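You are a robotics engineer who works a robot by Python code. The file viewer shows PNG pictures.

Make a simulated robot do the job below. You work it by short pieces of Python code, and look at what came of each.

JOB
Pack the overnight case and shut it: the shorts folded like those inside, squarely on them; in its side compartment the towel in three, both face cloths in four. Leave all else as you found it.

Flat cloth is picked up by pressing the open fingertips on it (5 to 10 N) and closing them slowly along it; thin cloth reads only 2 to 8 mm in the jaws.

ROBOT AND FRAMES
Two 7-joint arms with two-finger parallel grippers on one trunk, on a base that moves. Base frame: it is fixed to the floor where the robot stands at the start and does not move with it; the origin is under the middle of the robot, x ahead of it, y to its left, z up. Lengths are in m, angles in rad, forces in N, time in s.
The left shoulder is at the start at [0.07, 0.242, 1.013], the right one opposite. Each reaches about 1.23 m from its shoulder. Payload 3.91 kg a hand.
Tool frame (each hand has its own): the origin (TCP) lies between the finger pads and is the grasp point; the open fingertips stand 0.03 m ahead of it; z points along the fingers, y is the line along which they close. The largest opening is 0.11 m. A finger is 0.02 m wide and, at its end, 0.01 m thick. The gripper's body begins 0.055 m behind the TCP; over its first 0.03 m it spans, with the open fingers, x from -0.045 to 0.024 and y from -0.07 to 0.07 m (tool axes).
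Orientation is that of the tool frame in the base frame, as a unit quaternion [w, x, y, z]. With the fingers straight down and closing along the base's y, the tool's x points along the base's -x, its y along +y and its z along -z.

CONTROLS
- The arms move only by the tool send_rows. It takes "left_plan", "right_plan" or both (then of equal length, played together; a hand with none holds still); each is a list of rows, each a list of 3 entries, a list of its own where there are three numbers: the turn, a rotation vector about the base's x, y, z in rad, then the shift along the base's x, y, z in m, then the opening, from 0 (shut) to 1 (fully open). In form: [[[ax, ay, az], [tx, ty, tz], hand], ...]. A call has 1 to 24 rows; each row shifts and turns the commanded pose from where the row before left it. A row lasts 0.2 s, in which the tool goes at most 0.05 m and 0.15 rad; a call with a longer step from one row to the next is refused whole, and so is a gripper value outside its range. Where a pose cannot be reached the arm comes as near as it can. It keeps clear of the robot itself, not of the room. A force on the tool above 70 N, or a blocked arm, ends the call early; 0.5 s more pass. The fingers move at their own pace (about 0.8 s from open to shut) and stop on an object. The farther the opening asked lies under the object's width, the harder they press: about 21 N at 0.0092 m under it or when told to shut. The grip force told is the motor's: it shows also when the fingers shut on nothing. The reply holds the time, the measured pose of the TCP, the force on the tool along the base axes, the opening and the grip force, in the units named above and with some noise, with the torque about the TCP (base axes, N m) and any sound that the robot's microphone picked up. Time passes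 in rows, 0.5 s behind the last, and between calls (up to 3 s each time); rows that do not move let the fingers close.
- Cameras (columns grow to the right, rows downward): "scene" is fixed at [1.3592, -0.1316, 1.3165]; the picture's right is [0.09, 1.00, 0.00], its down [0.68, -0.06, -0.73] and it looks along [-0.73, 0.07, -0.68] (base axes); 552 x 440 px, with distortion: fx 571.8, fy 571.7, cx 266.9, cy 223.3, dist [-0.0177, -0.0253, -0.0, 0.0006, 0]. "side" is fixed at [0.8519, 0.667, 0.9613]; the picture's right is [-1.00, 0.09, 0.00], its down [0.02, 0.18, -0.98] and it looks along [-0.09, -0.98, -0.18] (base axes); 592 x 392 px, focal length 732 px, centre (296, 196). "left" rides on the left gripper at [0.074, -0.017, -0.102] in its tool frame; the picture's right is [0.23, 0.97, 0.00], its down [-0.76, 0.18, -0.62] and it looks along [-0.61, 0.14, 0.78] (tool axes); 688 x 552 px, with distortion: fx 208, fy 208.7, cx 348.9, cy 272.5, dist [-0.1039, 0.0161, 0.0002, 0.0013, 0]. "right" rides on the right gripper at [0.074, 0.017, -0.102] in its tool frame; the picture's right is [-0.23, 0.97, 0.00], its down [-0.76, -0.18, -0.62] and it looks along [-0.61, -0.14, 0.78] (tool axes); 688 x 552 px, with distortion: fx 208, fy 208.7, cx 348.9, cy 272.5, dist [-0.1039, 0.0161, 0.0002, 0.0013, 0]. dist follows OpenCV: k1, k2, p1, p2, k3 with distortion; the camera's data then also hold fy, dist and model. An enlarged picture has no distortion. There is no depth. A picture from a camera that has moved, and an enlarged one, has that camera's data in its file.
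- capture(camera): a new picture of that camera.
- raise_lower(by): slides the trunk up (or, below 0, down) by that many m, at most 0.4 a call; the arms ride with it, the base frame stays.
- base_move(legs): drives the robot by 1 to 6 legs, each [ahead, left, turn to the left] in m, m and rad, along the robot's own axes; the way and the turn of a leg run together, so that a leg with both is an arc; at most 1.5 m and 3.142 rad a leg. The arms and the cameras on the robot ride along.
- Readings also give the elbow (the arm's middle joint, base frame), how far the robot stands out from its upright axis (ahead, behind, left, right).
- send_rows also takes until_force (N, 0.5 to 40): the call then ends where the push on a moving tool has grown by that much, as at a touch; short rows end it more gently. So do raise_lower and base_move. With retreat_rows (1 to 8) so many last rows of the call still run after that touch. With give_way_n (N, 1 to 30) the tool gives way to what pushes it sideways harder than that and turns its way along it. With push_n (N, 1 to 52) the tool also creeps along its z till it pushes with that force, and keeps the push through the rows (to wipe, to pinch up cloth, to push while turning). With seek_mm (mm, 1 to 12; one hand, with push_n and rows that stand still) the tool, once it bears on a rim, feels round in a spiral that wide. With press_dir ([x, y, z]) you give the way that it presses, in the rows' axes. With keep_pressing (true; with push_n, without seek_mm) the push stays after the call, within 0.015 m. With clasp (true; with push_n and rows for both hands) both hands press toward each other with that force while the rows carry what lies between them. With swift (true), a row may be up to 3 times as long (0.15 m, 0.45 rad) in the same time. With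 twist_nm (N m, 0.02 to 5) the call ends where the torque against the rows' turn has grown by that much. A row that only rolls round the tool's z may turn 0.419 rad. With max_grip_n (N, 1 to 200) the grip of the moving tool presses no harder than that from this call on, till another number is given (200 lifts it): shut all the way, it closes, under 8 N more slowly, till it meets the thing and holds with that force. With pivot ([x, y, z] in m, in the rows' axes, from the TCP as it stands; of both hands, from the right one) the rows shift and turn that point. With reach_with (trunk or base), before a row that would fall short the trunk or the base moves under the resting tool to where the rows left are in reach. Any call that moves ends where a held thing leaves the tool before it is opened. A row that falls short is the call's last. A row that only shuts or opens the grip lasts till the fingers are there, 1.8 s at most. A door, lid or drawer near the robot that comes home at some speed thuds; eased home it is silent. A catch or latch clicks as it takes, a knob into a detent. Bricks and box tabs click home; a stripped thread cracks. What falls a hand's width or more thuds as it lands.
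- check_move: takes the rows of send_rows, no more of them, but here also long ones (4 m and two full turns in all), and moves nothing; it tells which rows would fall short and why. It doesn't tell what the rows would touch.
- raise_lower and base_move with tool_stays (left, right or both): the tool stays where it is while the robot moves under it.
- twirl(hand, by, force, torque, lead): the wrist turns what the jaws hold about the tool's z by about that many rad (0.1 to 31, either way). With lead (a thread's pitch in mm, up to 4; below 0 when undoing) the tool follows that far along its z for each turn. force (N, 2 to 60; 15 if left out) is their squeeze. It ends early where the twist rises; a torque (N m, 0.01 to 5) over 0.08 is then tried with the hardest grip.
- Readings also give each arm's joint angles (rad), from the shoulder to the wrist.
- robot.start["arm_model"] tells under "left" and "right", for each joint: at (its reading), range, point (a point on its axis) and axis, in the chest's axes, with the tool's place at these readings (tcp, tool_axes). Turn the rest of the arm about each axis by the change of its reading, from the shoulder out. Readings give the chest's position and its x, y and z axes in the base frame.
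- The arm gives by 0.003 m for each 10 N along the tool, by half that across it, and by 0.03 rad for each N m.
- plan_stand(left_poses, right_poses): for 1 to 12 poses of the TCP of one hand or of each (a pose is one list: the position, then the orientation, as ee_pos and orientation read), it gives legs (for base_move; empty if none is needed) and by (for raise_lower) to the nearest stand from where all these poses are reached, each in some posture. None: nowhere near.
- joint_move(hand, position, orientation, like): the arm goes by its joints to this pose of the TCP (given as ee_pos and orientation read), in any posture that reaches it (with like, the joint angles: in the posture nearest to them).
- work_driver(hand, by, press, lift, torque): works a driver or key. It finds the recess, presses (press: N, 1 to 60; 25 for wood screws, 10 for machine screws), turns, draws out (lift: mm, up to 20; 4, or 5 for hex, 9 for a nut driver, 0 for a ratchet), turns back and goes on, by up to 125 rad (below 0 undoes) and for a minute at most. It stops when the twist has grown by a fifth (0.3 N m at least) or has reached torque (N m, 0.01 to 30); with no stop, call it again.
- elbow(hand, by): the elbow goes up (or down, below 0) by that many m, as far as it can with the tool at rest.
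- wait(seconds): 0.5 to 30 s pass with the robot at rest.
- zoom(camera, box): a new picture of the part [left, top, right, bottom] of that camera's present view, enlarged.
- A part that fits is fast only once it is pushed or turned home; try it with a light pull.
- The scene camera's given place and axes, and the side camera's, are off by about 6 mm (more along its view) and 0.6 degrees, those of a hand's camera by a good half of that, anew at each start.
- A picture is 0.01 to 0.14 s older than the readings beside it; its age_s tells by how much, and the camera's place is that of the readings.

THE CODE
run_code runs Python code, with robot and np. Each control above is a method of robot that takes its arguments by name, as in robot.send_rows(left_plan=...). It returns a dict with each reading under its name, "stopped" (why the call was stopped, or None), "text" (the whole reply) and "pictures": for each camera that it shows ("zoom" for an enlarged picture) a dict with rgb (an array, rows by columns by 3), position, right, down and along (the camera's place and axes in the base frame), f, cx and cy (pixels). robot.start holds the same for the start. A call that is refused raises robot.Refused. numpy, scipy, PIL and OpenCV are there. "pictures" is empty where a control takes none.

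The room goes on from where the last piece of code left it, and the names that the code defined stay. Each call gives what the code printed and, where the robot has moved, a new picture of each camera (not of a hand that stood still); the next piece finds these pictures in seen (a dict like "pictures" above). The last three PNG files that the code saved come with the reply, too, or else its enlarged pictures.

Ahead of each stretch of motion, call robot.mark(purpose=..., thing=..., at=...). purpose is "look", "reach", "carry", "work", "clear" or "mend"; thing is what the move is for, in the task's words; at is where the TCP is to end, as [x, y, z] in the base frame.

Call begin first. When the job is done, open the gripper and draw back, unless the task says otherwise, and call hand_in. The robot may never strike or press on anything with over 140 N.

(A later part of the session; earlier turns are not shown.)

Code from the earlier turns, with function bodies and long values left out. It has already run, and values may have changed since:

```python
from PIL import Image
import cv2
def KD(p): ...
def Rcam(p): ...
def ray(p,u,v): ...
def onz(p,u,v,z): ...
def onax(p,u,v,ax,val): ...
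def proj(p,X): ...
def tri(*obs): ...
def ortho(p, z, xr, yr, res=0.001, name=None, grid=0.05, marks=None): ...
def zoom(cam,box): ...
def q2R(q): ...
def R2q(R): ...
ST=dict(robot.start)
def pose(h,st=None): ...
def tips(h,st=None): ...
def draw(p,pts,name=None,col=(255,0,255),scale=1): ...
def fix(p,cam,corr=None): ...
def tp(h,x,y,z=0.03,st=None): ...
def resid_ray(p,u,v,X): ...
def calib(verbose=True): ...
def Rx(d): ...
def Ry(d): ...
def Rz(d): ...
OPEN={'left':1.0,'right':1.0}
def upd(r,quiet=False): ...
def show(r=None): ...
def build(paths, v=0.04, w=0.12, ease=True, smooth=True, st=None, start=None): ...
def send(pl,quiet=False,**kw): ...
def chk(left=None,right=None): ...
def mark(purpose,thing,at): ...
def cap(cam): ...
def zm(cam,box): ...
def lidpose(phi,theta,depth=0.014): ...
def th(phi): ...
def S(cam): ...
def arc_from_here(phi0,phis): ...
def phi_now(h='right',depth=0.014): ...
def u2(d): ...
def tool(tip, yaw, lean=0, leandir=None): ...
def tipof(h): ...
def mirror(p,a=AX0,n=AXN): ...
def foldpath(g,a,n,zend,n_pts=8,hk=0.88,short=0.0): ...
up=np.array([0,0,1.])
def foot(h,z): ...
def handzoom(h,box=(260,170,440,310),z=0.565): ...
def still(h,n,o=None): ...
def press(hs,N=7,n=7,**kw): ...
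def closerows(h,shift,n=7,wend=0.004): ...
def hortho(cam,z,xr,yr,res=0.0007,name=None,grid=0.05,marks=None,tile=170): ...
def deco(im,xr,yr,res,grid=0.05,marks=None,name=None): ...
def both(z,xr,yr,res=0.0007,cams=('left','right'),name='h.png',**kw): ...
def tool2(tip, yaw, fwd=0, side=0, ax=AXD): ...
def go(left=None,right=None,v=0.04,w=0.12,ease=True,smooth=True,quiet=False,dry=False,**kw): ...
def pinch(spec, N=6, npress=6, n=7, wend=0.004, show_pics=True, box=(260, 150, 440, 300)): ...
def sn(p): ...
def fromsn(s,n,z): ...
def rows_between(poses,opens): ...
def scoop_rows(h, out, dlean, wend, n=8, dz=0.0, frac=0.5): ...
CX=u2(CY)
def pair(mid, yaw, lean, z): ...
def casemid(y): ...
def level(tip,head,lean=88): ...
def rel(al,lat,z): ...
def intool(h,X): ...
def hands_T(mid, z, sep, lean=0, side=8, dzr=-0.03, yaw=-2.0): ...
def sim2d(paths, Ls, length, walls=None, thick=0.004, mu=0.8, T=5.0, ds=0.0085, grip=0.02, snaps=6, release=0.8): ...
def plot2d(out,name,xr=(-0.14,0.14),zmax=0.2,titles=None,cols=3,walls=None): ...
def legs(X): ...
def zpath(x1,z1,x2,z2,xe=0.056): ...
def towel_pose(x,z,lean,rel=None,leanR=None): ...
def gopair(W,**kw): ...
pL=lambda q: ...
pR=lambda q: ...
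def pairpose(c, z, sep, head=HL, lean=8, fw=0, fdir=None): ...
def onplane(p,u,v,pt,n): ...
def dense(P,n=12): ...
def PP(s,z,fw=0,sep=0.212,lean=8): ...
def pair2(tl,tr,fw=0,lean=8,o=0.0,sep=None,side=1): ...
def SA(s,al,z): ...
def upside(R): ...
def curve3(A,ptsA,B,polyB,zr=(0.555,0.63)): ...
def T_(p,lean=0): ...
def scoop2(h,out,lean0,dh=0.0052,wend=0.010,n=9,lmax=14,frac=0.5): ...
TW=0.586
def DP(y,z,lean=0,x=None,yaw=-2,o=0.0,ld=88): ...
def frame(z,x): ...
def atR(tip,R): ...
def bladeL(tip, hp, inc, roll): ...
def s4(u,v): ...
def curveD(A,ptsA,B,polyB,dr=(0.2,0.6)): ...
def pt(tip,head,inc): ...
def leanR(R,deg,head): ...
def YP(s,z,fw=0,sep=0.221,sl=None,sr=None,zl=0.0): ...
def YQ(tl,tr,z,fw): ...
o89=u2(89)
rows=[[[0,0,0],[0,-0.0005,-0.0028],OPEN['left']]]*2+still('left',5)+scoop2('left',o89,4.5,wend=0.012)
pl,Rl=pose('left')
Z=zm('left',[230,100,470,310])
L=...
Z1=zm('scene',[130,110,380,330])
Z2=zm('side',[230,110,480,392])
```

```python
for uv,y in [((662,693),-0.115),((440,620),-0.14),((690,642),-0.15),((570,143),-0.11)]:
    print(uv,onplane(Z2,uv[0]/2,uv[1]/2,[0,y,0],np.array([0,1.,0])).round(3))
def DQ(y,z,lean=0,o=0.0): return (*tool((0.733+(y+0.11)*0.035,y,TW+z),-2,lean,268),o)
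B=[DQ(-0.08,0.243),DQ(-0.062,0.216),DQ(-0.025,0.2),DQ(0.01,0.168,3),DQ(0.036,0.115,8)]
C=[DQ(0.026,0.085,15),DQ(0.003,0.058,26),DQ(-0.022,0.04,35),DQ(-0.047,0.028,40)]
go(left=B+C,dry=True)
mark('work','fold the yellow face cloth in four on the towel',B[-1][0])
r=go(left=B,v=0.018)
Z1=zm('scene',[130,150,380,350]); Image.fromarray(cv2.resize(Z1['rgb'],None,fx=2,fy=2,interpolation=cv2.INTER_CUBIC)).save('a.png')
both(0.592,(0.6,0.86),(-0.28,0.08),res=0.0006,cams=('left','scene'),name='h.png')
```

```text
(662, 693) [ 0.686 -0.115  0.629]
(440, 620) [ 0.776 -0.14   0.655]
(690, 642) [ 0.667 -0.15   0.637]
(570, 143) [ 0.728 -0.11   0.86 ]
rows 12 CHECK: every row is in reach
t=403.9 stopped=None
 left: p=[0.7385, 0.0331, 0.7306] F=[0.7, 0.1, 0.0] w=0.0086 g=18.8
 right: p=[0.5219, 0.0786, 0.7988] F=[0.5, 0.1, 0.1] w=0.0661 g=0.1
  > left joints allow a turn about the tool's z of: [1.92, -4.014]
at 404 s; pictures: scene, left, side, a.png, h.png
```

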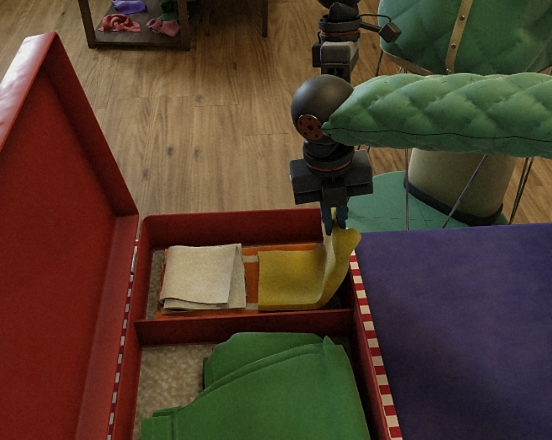

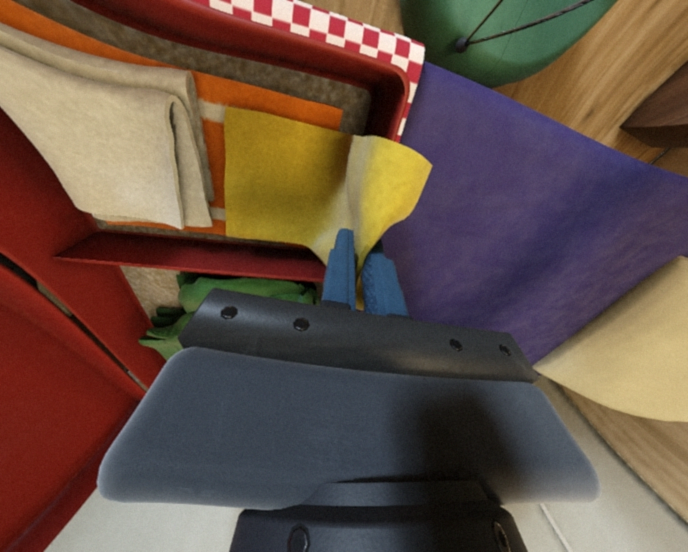

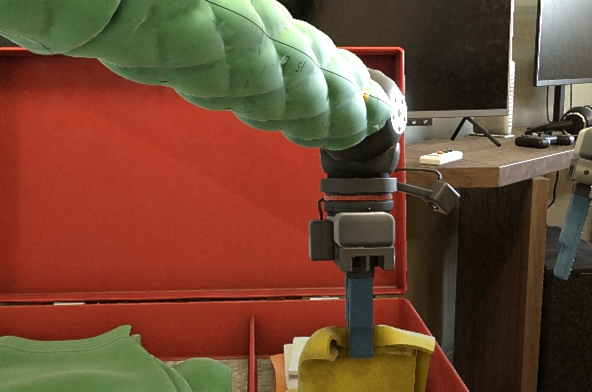

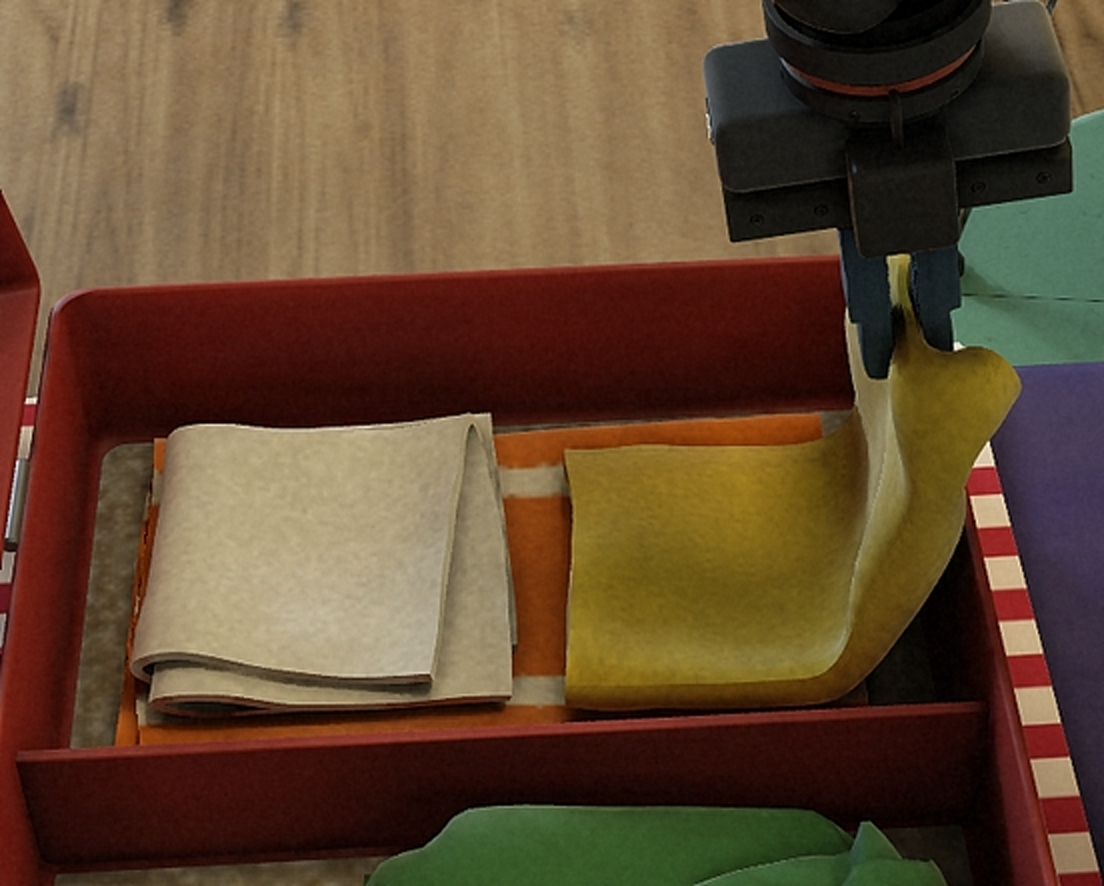

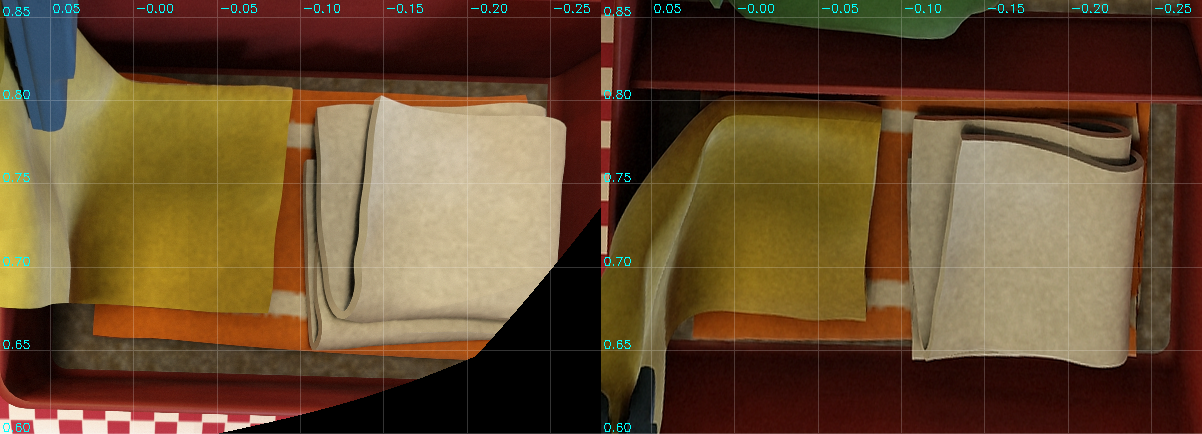

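```python
C=[DQ(0.026,0.088,15),DQ(0.003,0.06,26),DQ(-0.022,0.042,35),DQ(-0.047,0.03,40)]
mark('work','fold the yellow face cloth in four on the towel',C[-1][0])
r=go(left=C,v=0.016,w=0.08)
Z1=zm('scene',[190,190,370,334]); Image.fromarray(cv2.resize(Z1['rgb'],None,fx=2,fy=2,interpolation=cv2.INTER_CUBIC)).save('a.png')
both(0.6,(0.6,0.86),(-0.28,0.08),res=0.0006,cams=('left','scene'),name='h.png')
Z2=zm('right',[380,130,540,290]); Image.fromarray(Z2['rgb']).save('b.png')
```

```text
t=406.1 stopped=None
 left: p=[0.7337, -0.0668, 0.639] F=[0.6, -0.2, -0.1] w=0.0082 g=18.4
 right: p=[0.5212, 0.0776, 0.7987] F=[0.4, 0.5, 0.1] w=0.0661 g=0.0
  > left joints allow a turn about the tool's z of: [1.92, -4.363]
at 406 s; pictures: scene, left, side, a.png, h.png, b.png
```

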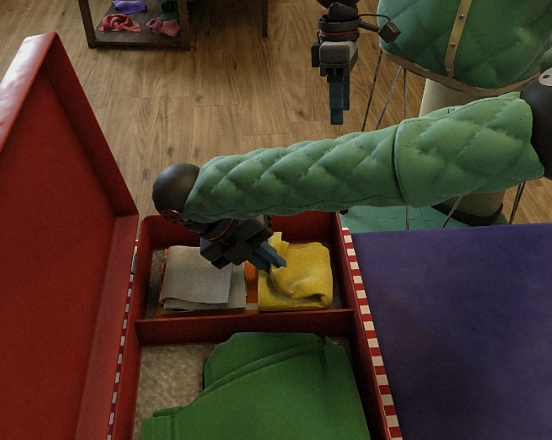

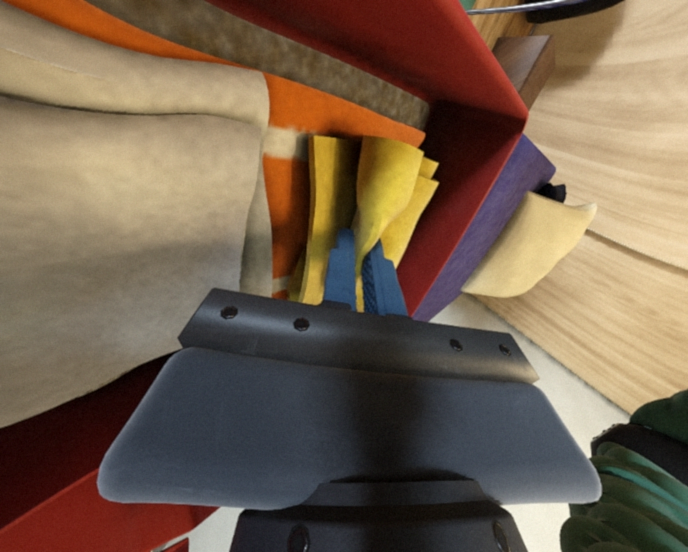

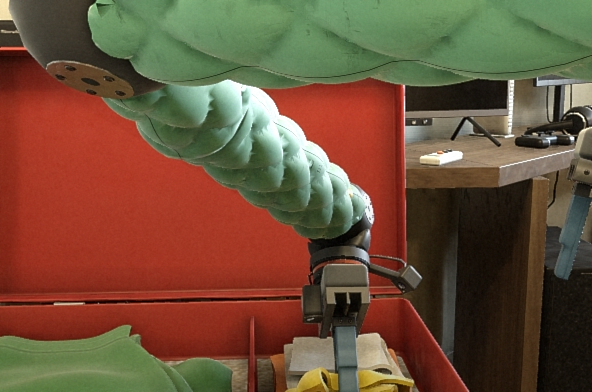

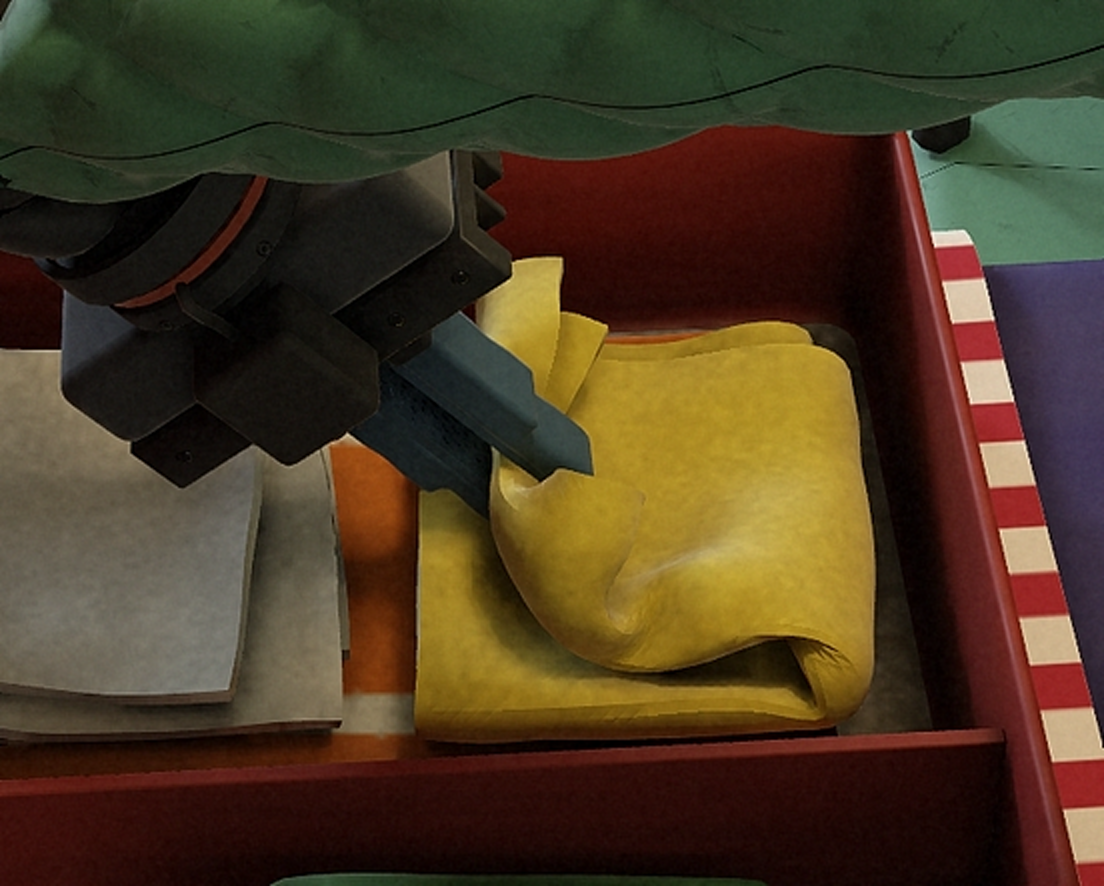

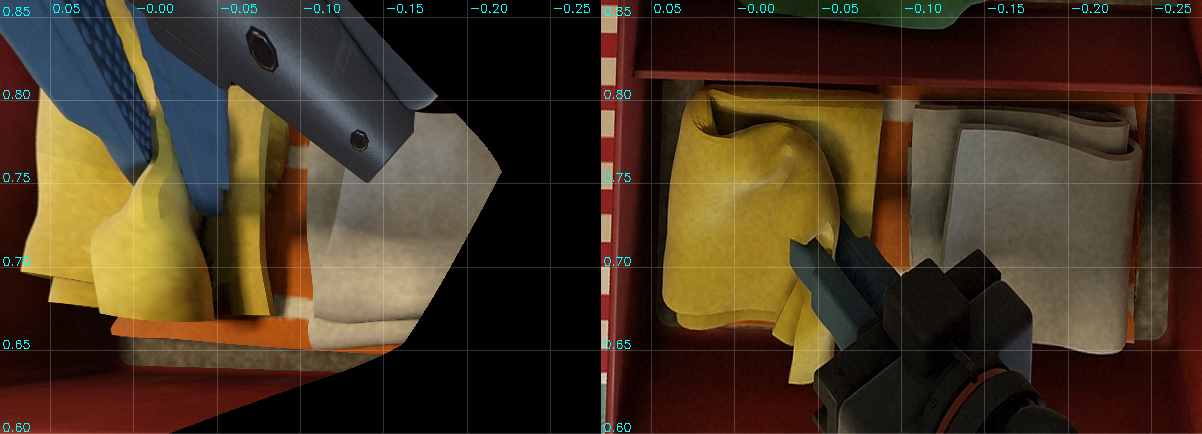

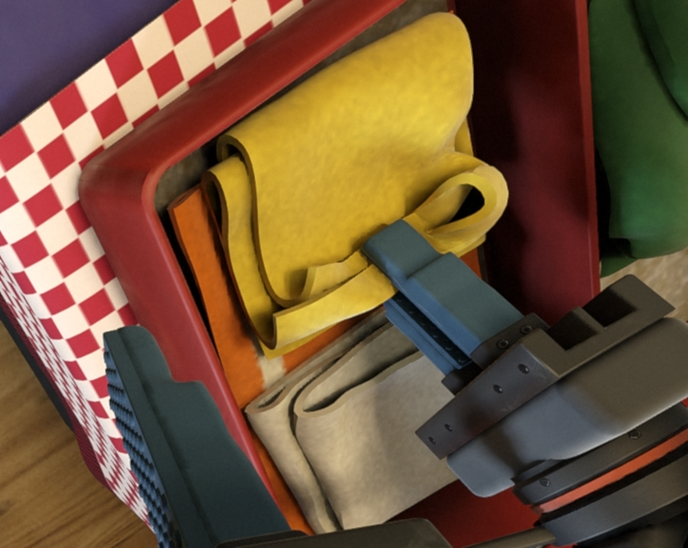

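```python
pl,Rl=pose('left'); u=upside(Rl)
mark('clear','yellow face cloth',pl-Rl[:,2]*0.07+up*0.03)
rows=[[[0,0,0],[0,-0.004,0],0.0],[[0,0,0],list(map(float,u*0.002)),0.16],[[0,0,0],list(map(float,u*0.004)),0.26],[[0,0,0],list(map(float,u*0.003)),0.32],[[0,0,0],[0,0,0],0.32]]
rows+=[[[0,0,0],list(map(float,-Rl[:,2]*d+up*e)),0.32] for d,e in((0.006,0),(0.012,0),(0.018,0.002),(0.018,0.008),(0.01,0.014),(0.004,0.008))]
r=send({'left_plan':rows})
Z1=zm('scene',[190,190,370,334]); Image.fromarray(cv2.resize(Z1['rgb'],None,fx=2,fy=2,interpolation=cv2.INTER_CUBIC)).save('a.png')
both(0.603,(0.6,0.86),(-0.28,0.08),res=0.0006,cams=('left','scene'),name='h.png')
Z2=zm('right',[380,130,540,290]); Image.fromarray(Z2['rgb']).save('b.png')
```

```text
t=408.9 stopped=None
 left: p=[0.732, -0.108, 0.7292] F=[0.5, -0.4, 0.2] w=0.0354 g=0.0
 right: p=[0.521, 0.0776, 0.7987] F=[0.8, 0.3, 0.1] w=0.0661 g=0.1
  > left joints allow a turn about the tool's z of: [1.745, -4.363]
at 409 s; pictures: scene, left, side, a.png, h.png, b.png
```

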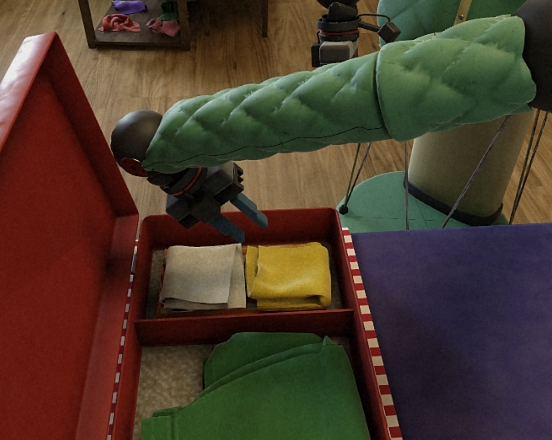

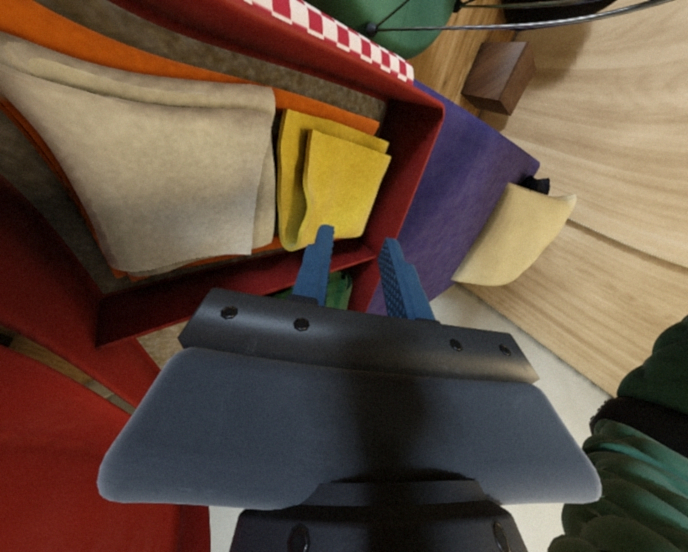

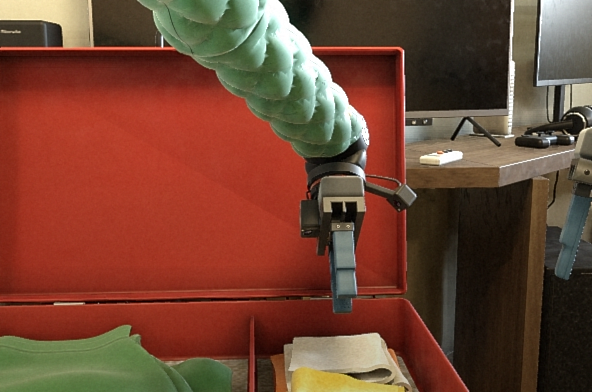

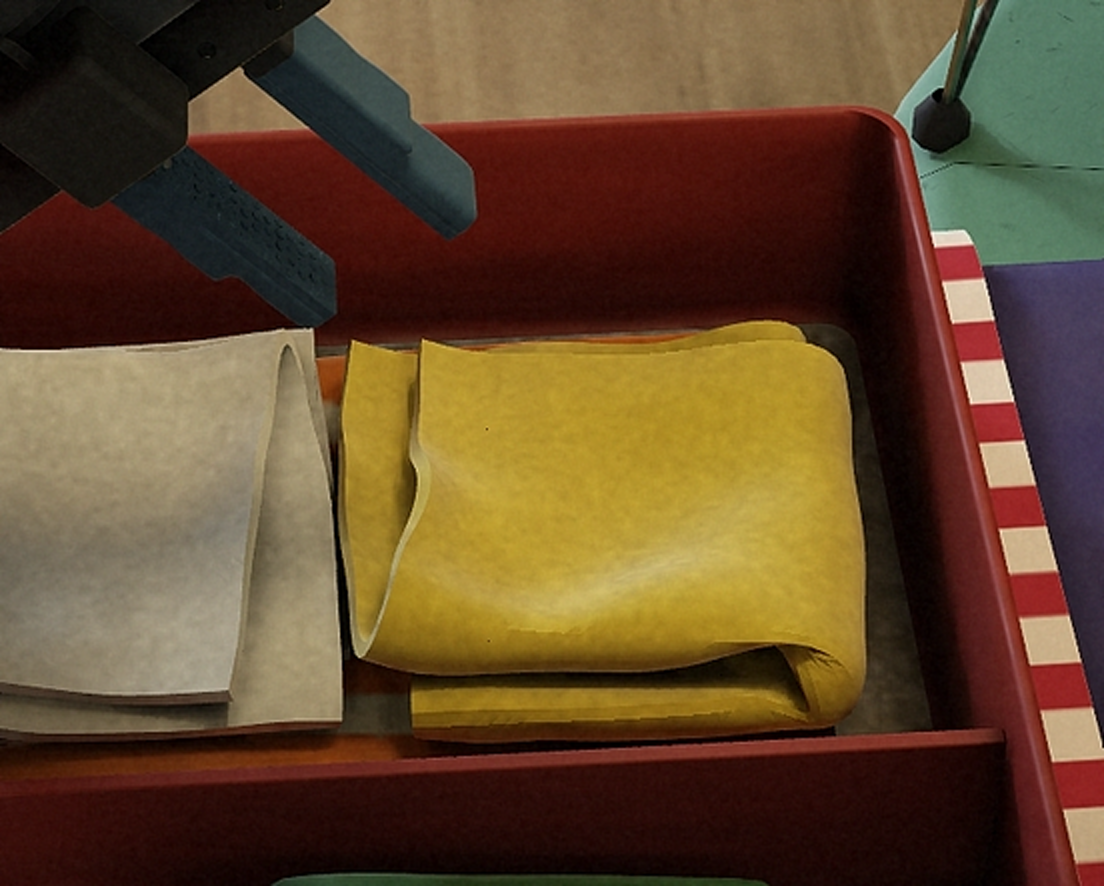

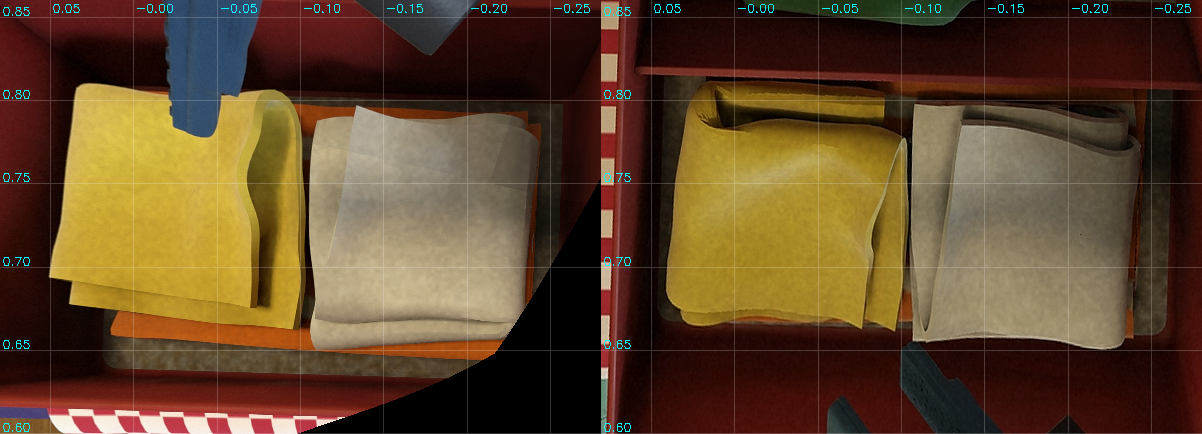

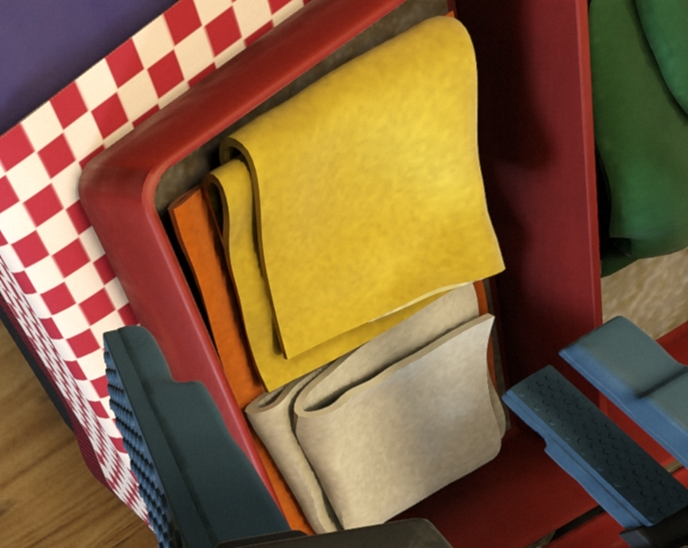

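```python
print('yellow top corner',tri((Z1,360/2,657/2),(Z2,504,270)))
print('yellow open corner',tri((Z1,421/2,340/2),(Z2,286,358)))
def th2(phi): return -65+0.55*phi
DEP=0.019
print(lidpose(100,th2(100),0)[0],lidpose(0,th2(0),0)[0])
Zs=zm('side',[130,10,270,70]); bar=lidpose(100,0,0)[0]
Image.fromarray(draw(Zs,np.array([bar+[d,0,0] for d in(-0.04,0,0.04)]))).save('a.png')
pg,Rg=lidpose(100,th2(100),DEP)
APP=[(*tool((0.78,-0.08,0.82),-2,18,268),0.28),(*tool((0.86,-0.2,1.0),-2,5,88),0.24),(pg-Rg[:,2]*0.06+np.array([0,0.02,0]),Rg,0.22),(pg-Rg[:,2]*0.035,Rg,0.22)]
ARC=[(*lidpose(f,th2(f),DEP),0) for f in range(100,-1,-10)]
go(left=APP+ARC,dry=True)
hortho('scene',0.62,(0.58,1.2),(-0.32,0.1),res=0.0008,name='b.png')
```

```text
yellow top corner (array([ 0.7927, -0.1029,  0.6222]), [0.0009, 0.0009])
yellow open corner (array([ 0.6749, -0.0769,  0.6143]), [0.0001, 0.0001])
[ 0.8994 -0.3754  1.0158] [0.911 0.083 0.673]
rows 33 CHECK: every row is in reach
at 409 s; pictures: scene, side, a.png, b.png
```

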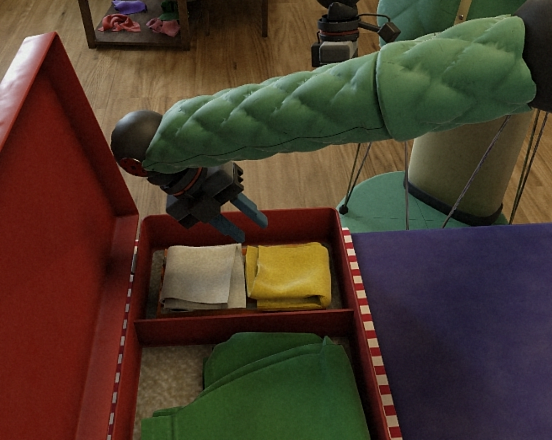

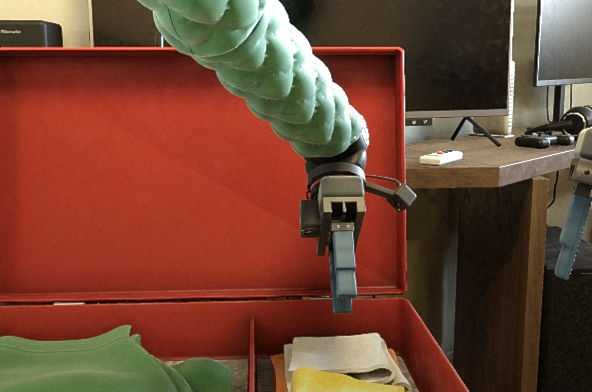

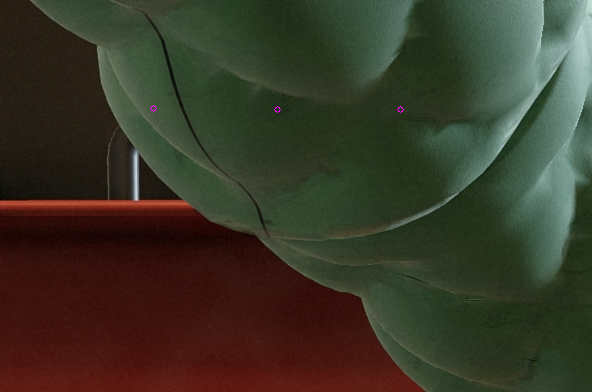

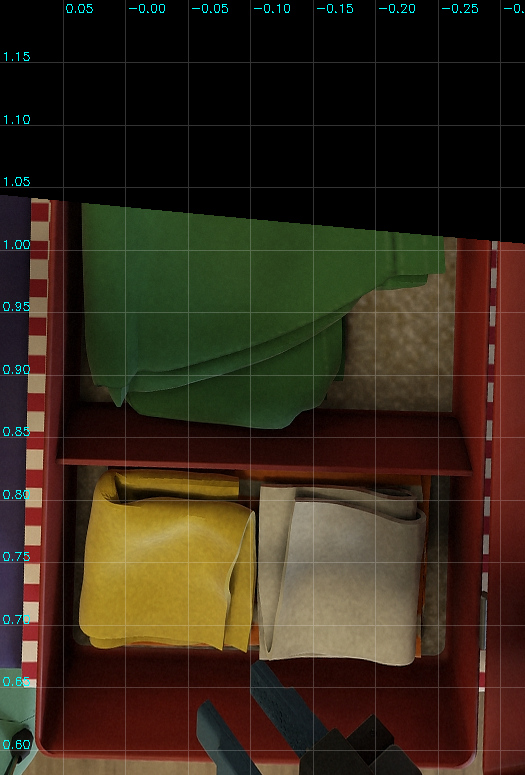

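```python
mark('reach','lid of the overnight case',pg)
r=go(left=APP,v=0.04)
Z=zm('left',[250,130,450,290])
Tf=np.array([pg+Rg[:,2]*0.03+Rg[:,1]*s*w+Rg[:,0]*x for s in(-1,1) for w in(0.012,0.022) for x in(-.01,.01)])
im=draw(Z,Tf); Z['rgb']=im; Image.fromarray(draw(Z,np.array([bar+CX*d for d in(-0.04,-0.02,0,0.02,0.04)]),col=(0,255,0))).save('h.png')
Zs=zm('side',[120,0,280,80]); Image.fromarray(draw(Zs,np.vstack([Tf,[bar]]))).save('a.png')
hortho('left',0.615,(0.58,1.22),(-0.32,0.1),res=0.0008,name='b.png')
```

```text
t=413.0 stopped=None
 left: p=[0.8999, -0.3658, 1.0681] F=[0.1, 0.2, 0.0] w=0.0234 g=0.1
 right: p=[0.5209, 0.0775, 0.7988] F=[0.8, 0.1, -0.1] w=0.0661 g=0.0
  > left joints allow a turn about the tool's z of: [1.222, -4.712]
at 413 s; pictures: scene, left, side, h.png, a.png, b.png
```

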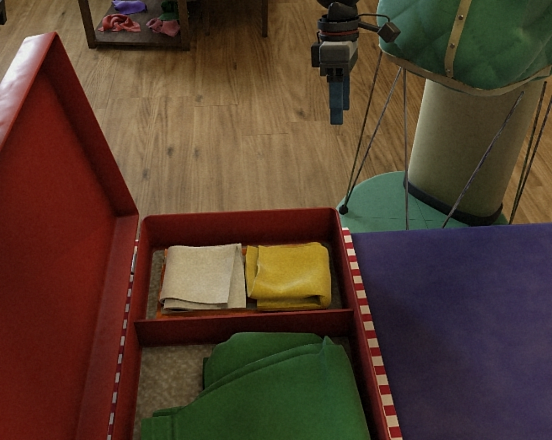

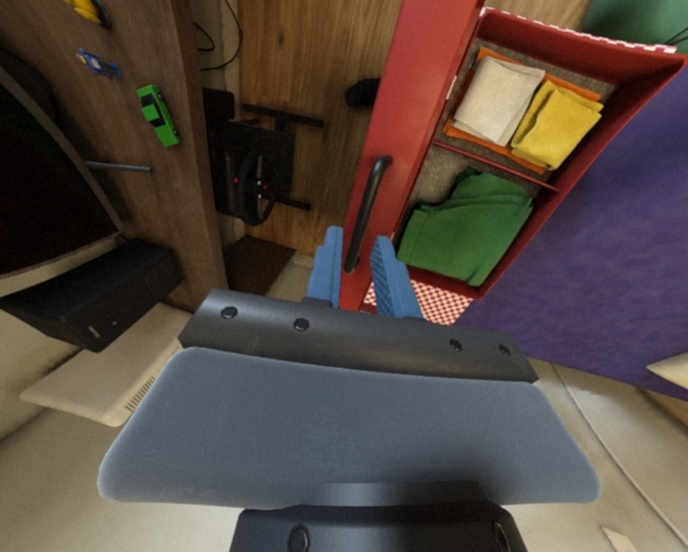

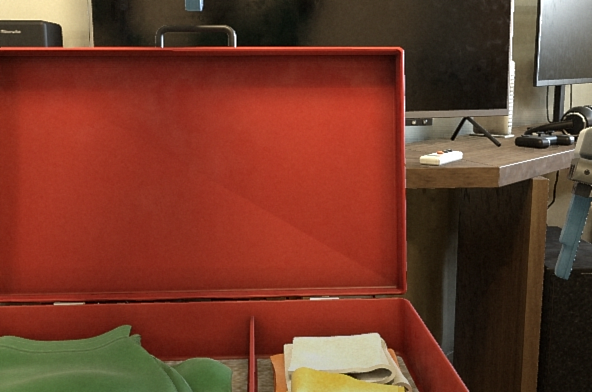

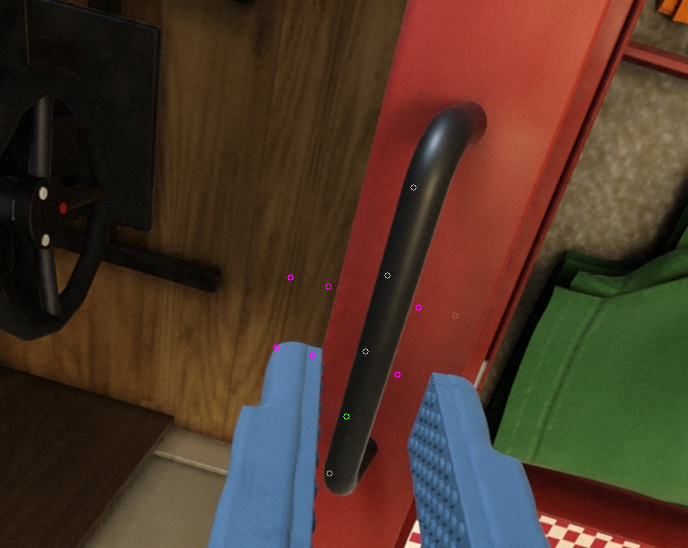

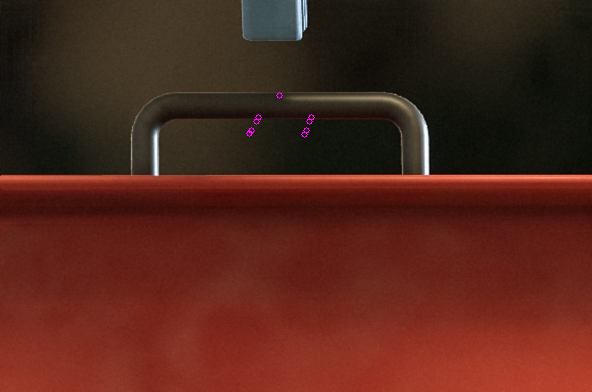

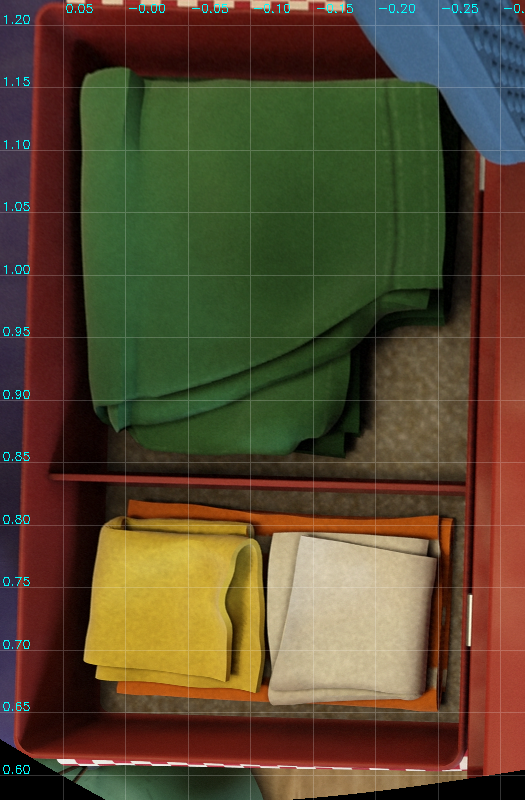

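```python
dOff=np.array([-0.001,0.0003,-0.0033]); DEP=0.017
pg,Rg=lidpose(100,th2(100),DEP)
r=go(left=[(pg+dOff,Rg,0.22)],v=0.014,quiet=True)
r=send({'left_plan':[[[0,0,0],[0,0,0],o] for o in(0.14,0.07,0.0,0.0,0.0)]})
Z=zm('left',[250,130,450,290]); Image.fromarray(Z['rgb']).save('h.png')
Zs=zm('side',[120,0,280,80]); Image.fromarray(Zs['rgb']).save('a.png')
```

```text
t=415.9 stopped=None
 left: p=[0.899, -0.3717, 1.0283] F=[-0.1, 3.0, 0.4] w=0.0098 g=21.0
 right: p=[0.521, 0.0776, 0.7988] F=[0.7, 0.0, 0.0] w=0.0661 g=0.0
  > left joints allow a turn about the tool's z of: [1.222, -4.712]
at 416 s; pictures: scene, left, side, h.png, a.png
```

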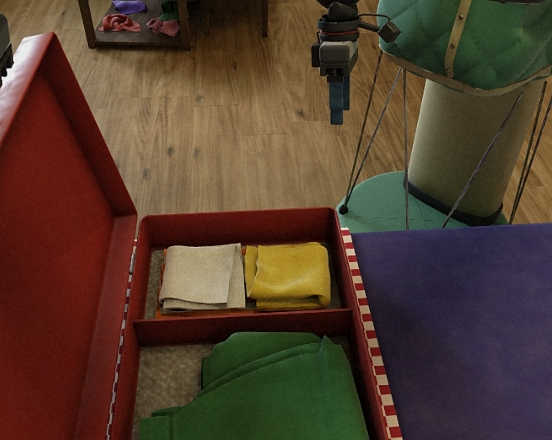

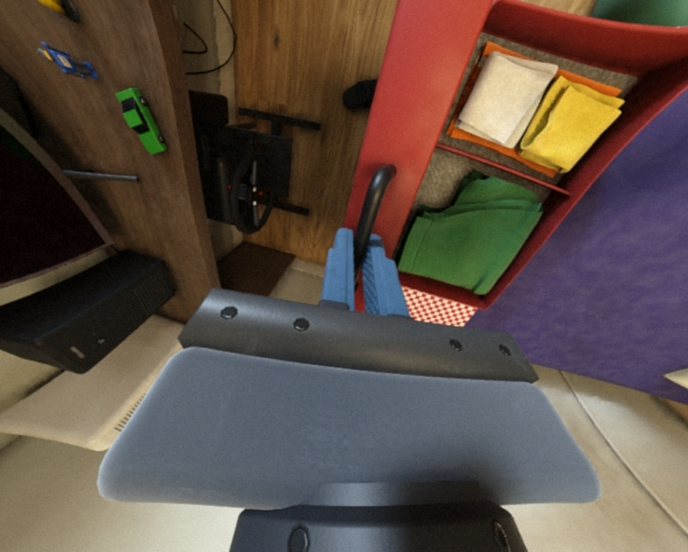

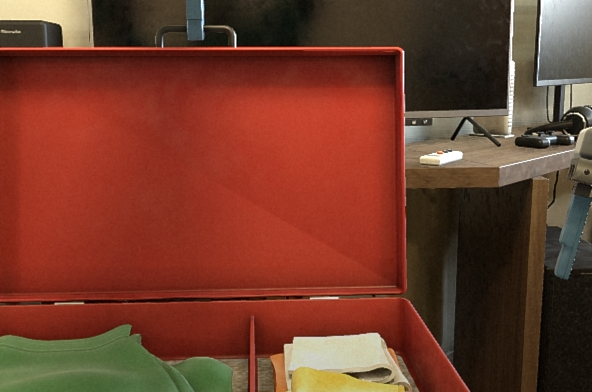

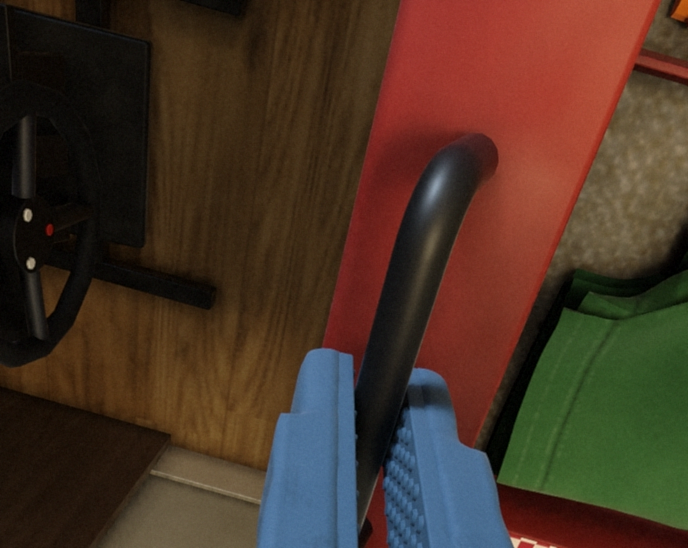

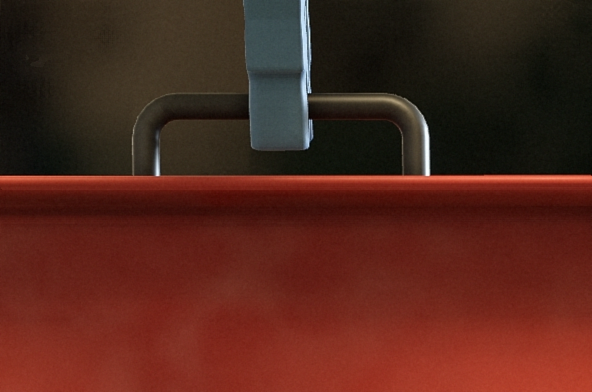

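```python
def LP(f): 
    p,R=lidpose(f,th2(f),DEP); return (p+dOff*f/100+np.array([0,0.001,0])*f/100,R,0)
ARC=[LP(f) for f in (92,84,76,68,60,52,44,36,28,20,13,7)]
mark('work','shut the lid of the overnight case',LP(0)[0])
r=go(left=ARC,v=0.03)
print(ST['left_torque'])
```

```text
t=420.9 stopped=None
 left: p=[0.9116, 0.0945, 0.7275] F=[-1.6, 0.2, 1.2] w=0.0098 g=21.2
 right: p=[0.522, 0.0785, 0.7987] F=[0.9, 0.4, 0.0] w=0.0661 g=0.1
  > left joints allow a turn about the tool's z of: [2.443, -5.411]
[0.04, -0.05, 0.14]
at 421 s; pictures: scene, left, side
```

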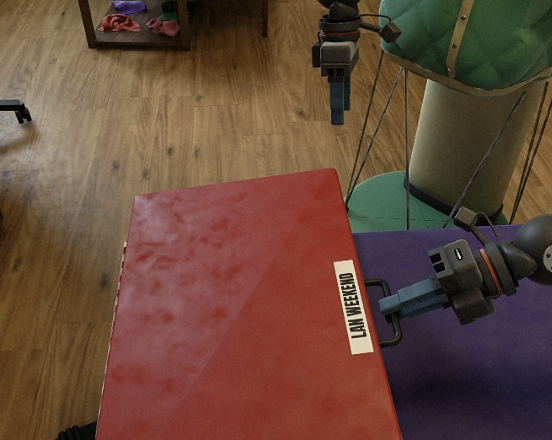

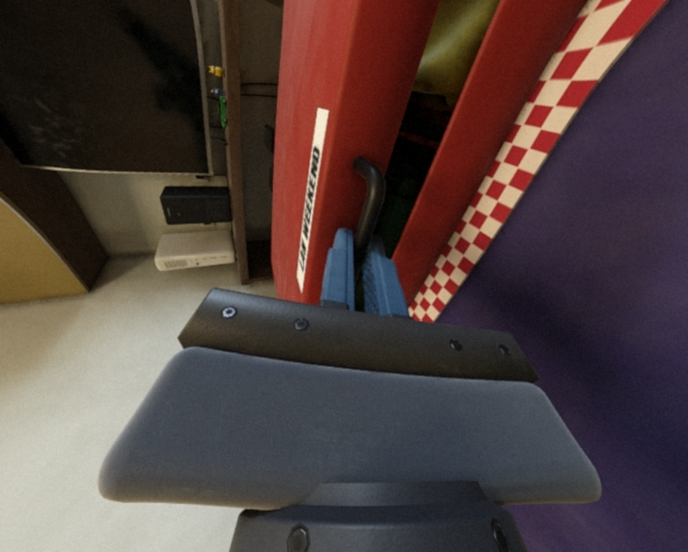

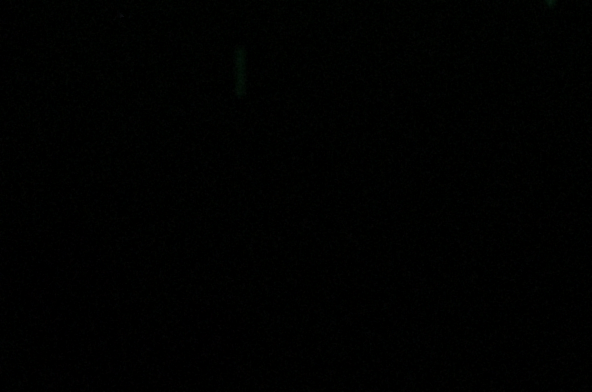

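```python
ps=[pose('left')]+[LP(f)[:2] for f in(6,5,4,3,2.2,1.5,1.0,0.5,0,-0.4,-0.8)]
rows=rows_between(ps,[0]*(len(ps)-1))
r=send({'left_plan':rows},until_force=4)
print(phi_now('left',DEP)); print([l for l in r['text'].split('\n') if 'sound' in l.lower() or 'click' in l.lower() or 'thud' in l.lower()])
Z=zm('left',[300,0,560,260]); Image.fromarray(Z['rgb']).save('h.png')
```

```text
t=421.9 stopped=stopped in row 2 (left hand): the force on the tool changed by as much as was asked; the commanded pose now lies on the row's line, as far along as the tool got
 left: p=[0.9117, 0.0945, 0.7247] F=[-1.1, 4.9, -5.4] w=0.0098 g=21.1
 right: p=[0.5223, 0.0789, 0.799] F=[0.8, 0.4, 0.2] w=0.0661 g=0.0
  > left joints allow a turn about the tool's z of: [2.443, -5.411]
  > stopped in row 2 (left hand): the force on the tool changed by as much as was asked; the commanded pose now lies on the row's line, as far along as the tool got
6.675758687514674
[]
at 422 s; pictures: scene, side, h.png
```

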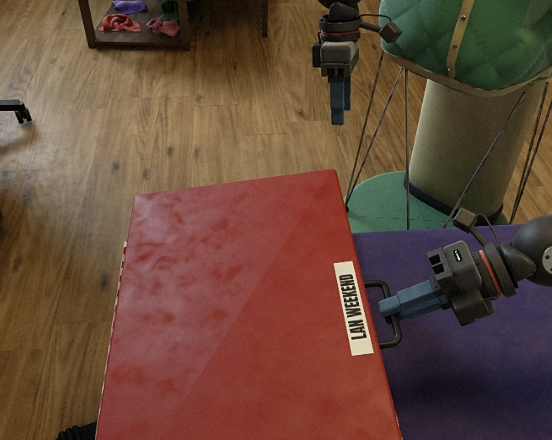

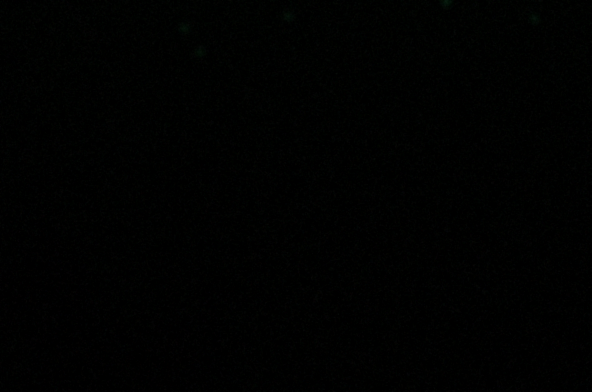

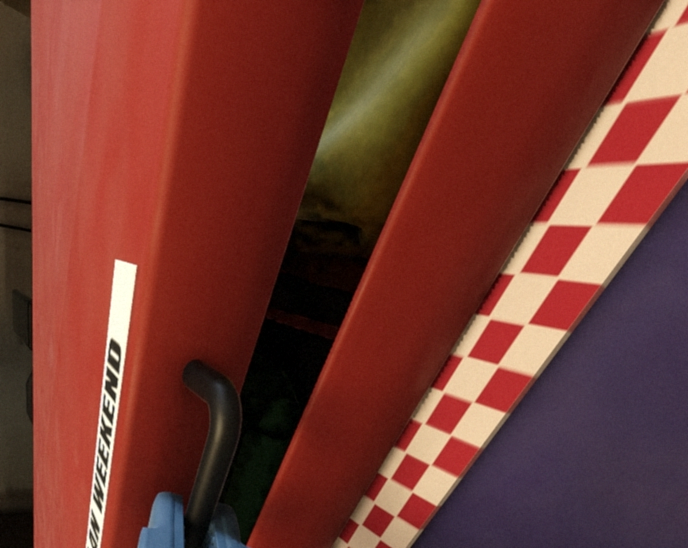

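```python
ps=[pose('left')]+[(LP(f)[0]+np.array([0,0.001,0]),LP(f)[1]) for f in(5.8,4.8,3.8,2.9,2.1,1.4,0.9,0.5,0.2,0.0)]
rows=rows_between(ps,[0]*(len(ps)-1))+still('left',3)
r=send({'left_plan':rows})
print(phi_now('left',DEP)); print(r.get('left_mean force')); print([l for l in r['text'].split('\n') if 'sound' in l.lower() or 'click' in l.lower() or 'thud' in l.lower()])
Z=zm('left',[300,0,560,260]); Image.fromarray(Z['rgb']).save('h.png')
```

```text
t=425.1 stopped=None
 left: p=[0.9118, 0.0997, 0.6829] F=[0.3, 7.9, 2.4] w=0.0098 g=21.1
 right: p=[0.5222, 0.0788, 0.7988] F=[0.8, 0.0, -0.2] w=0.0661 g=0.1
  > left joints allow a turn about the tool's z of: [2.443, -5.411]
0.40674917723994014
[0.35, 7.99, 2.5]
[]
at 425 s; pictures: scene, left, side, h.png
```

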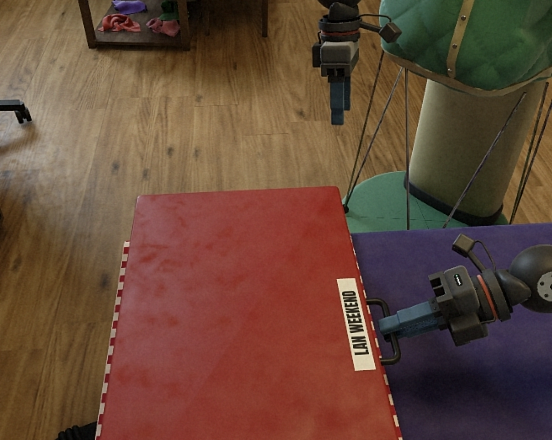

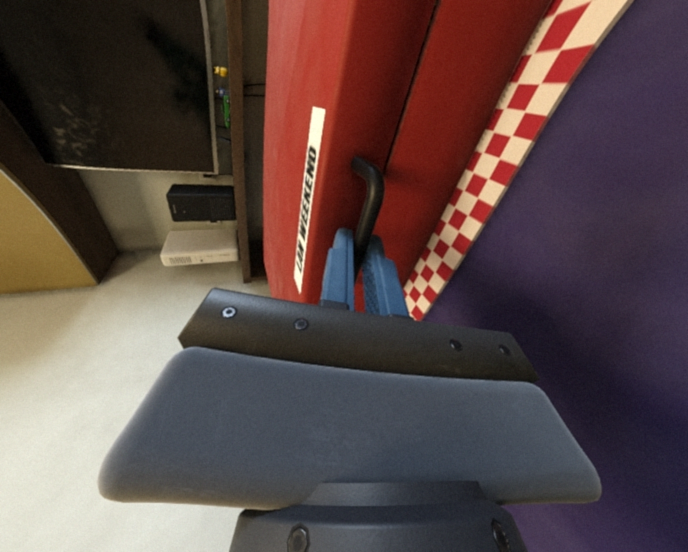

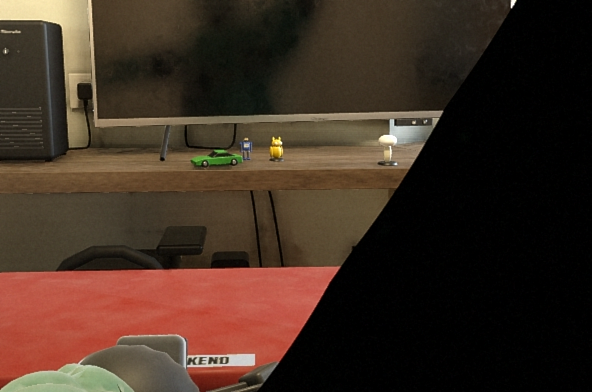

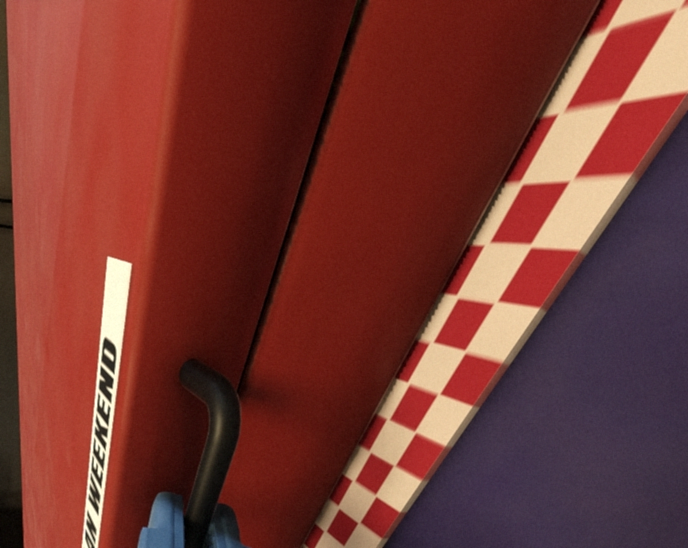

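```python
pl,Rl=pose('left')
mark('clear','lid of the overnight case',pl-Rl[:,2]*0.12+up*0.06)
rows=[[[0,0,0],list(map(float,-Rl[:,2]*d)),o] for d,o in((0.001,0.12),(0.001,0.19),(0.002,0.22),(0.004,0.22),(0.01,0.22),(0.018,0.3))]
rows+=[[[0,0,0],list(map(float,-Rl[:,2]*d+up*e)),o] for d,e,o in((0.026,0.004,0.5),(0.028,0.012,0.75),(0.02,0.02,1.0),(0.01,0.016,1.0),(0.003,0.006,1.0))]
r=send({'left_plan':rows})
print([l for l in r['text'].split('\n') if 'sound' in l.lower() or 'click' in l.lower() or 'thud' in l.lower()])
Z=zm('left',[270,0,520,300]); Z2=zm('right',[340,0,600,320]); Image.fromarray(np.hstack([Z['rgb'],Z2['rgb']])).save('h.png')
s0=fix(robot.start['pictures']['scene'],'scene')['rgb']; s1=cap('scene')['rgb']
Image.fromarray(np.hstack([s0,s1,(s0//2+s1//2)])).save('a.png')
```

```text
t=429.5 stopped=None
 left: p=[0.9124, 0.2069, 0.7925] F=[-0.2, 0.1, 0.3] w=0.1098 g=0.2
 right: p=[0.5222, 0.0787, 0.7987] F=[0.8, 0.2, -0.1] w=0.0661 g=0.1
  > left joints allow a turn about the tool's z of: [1.396, -4.538]
[]
at 430 s; pictures: scene, left, side, h.png, a.png
```

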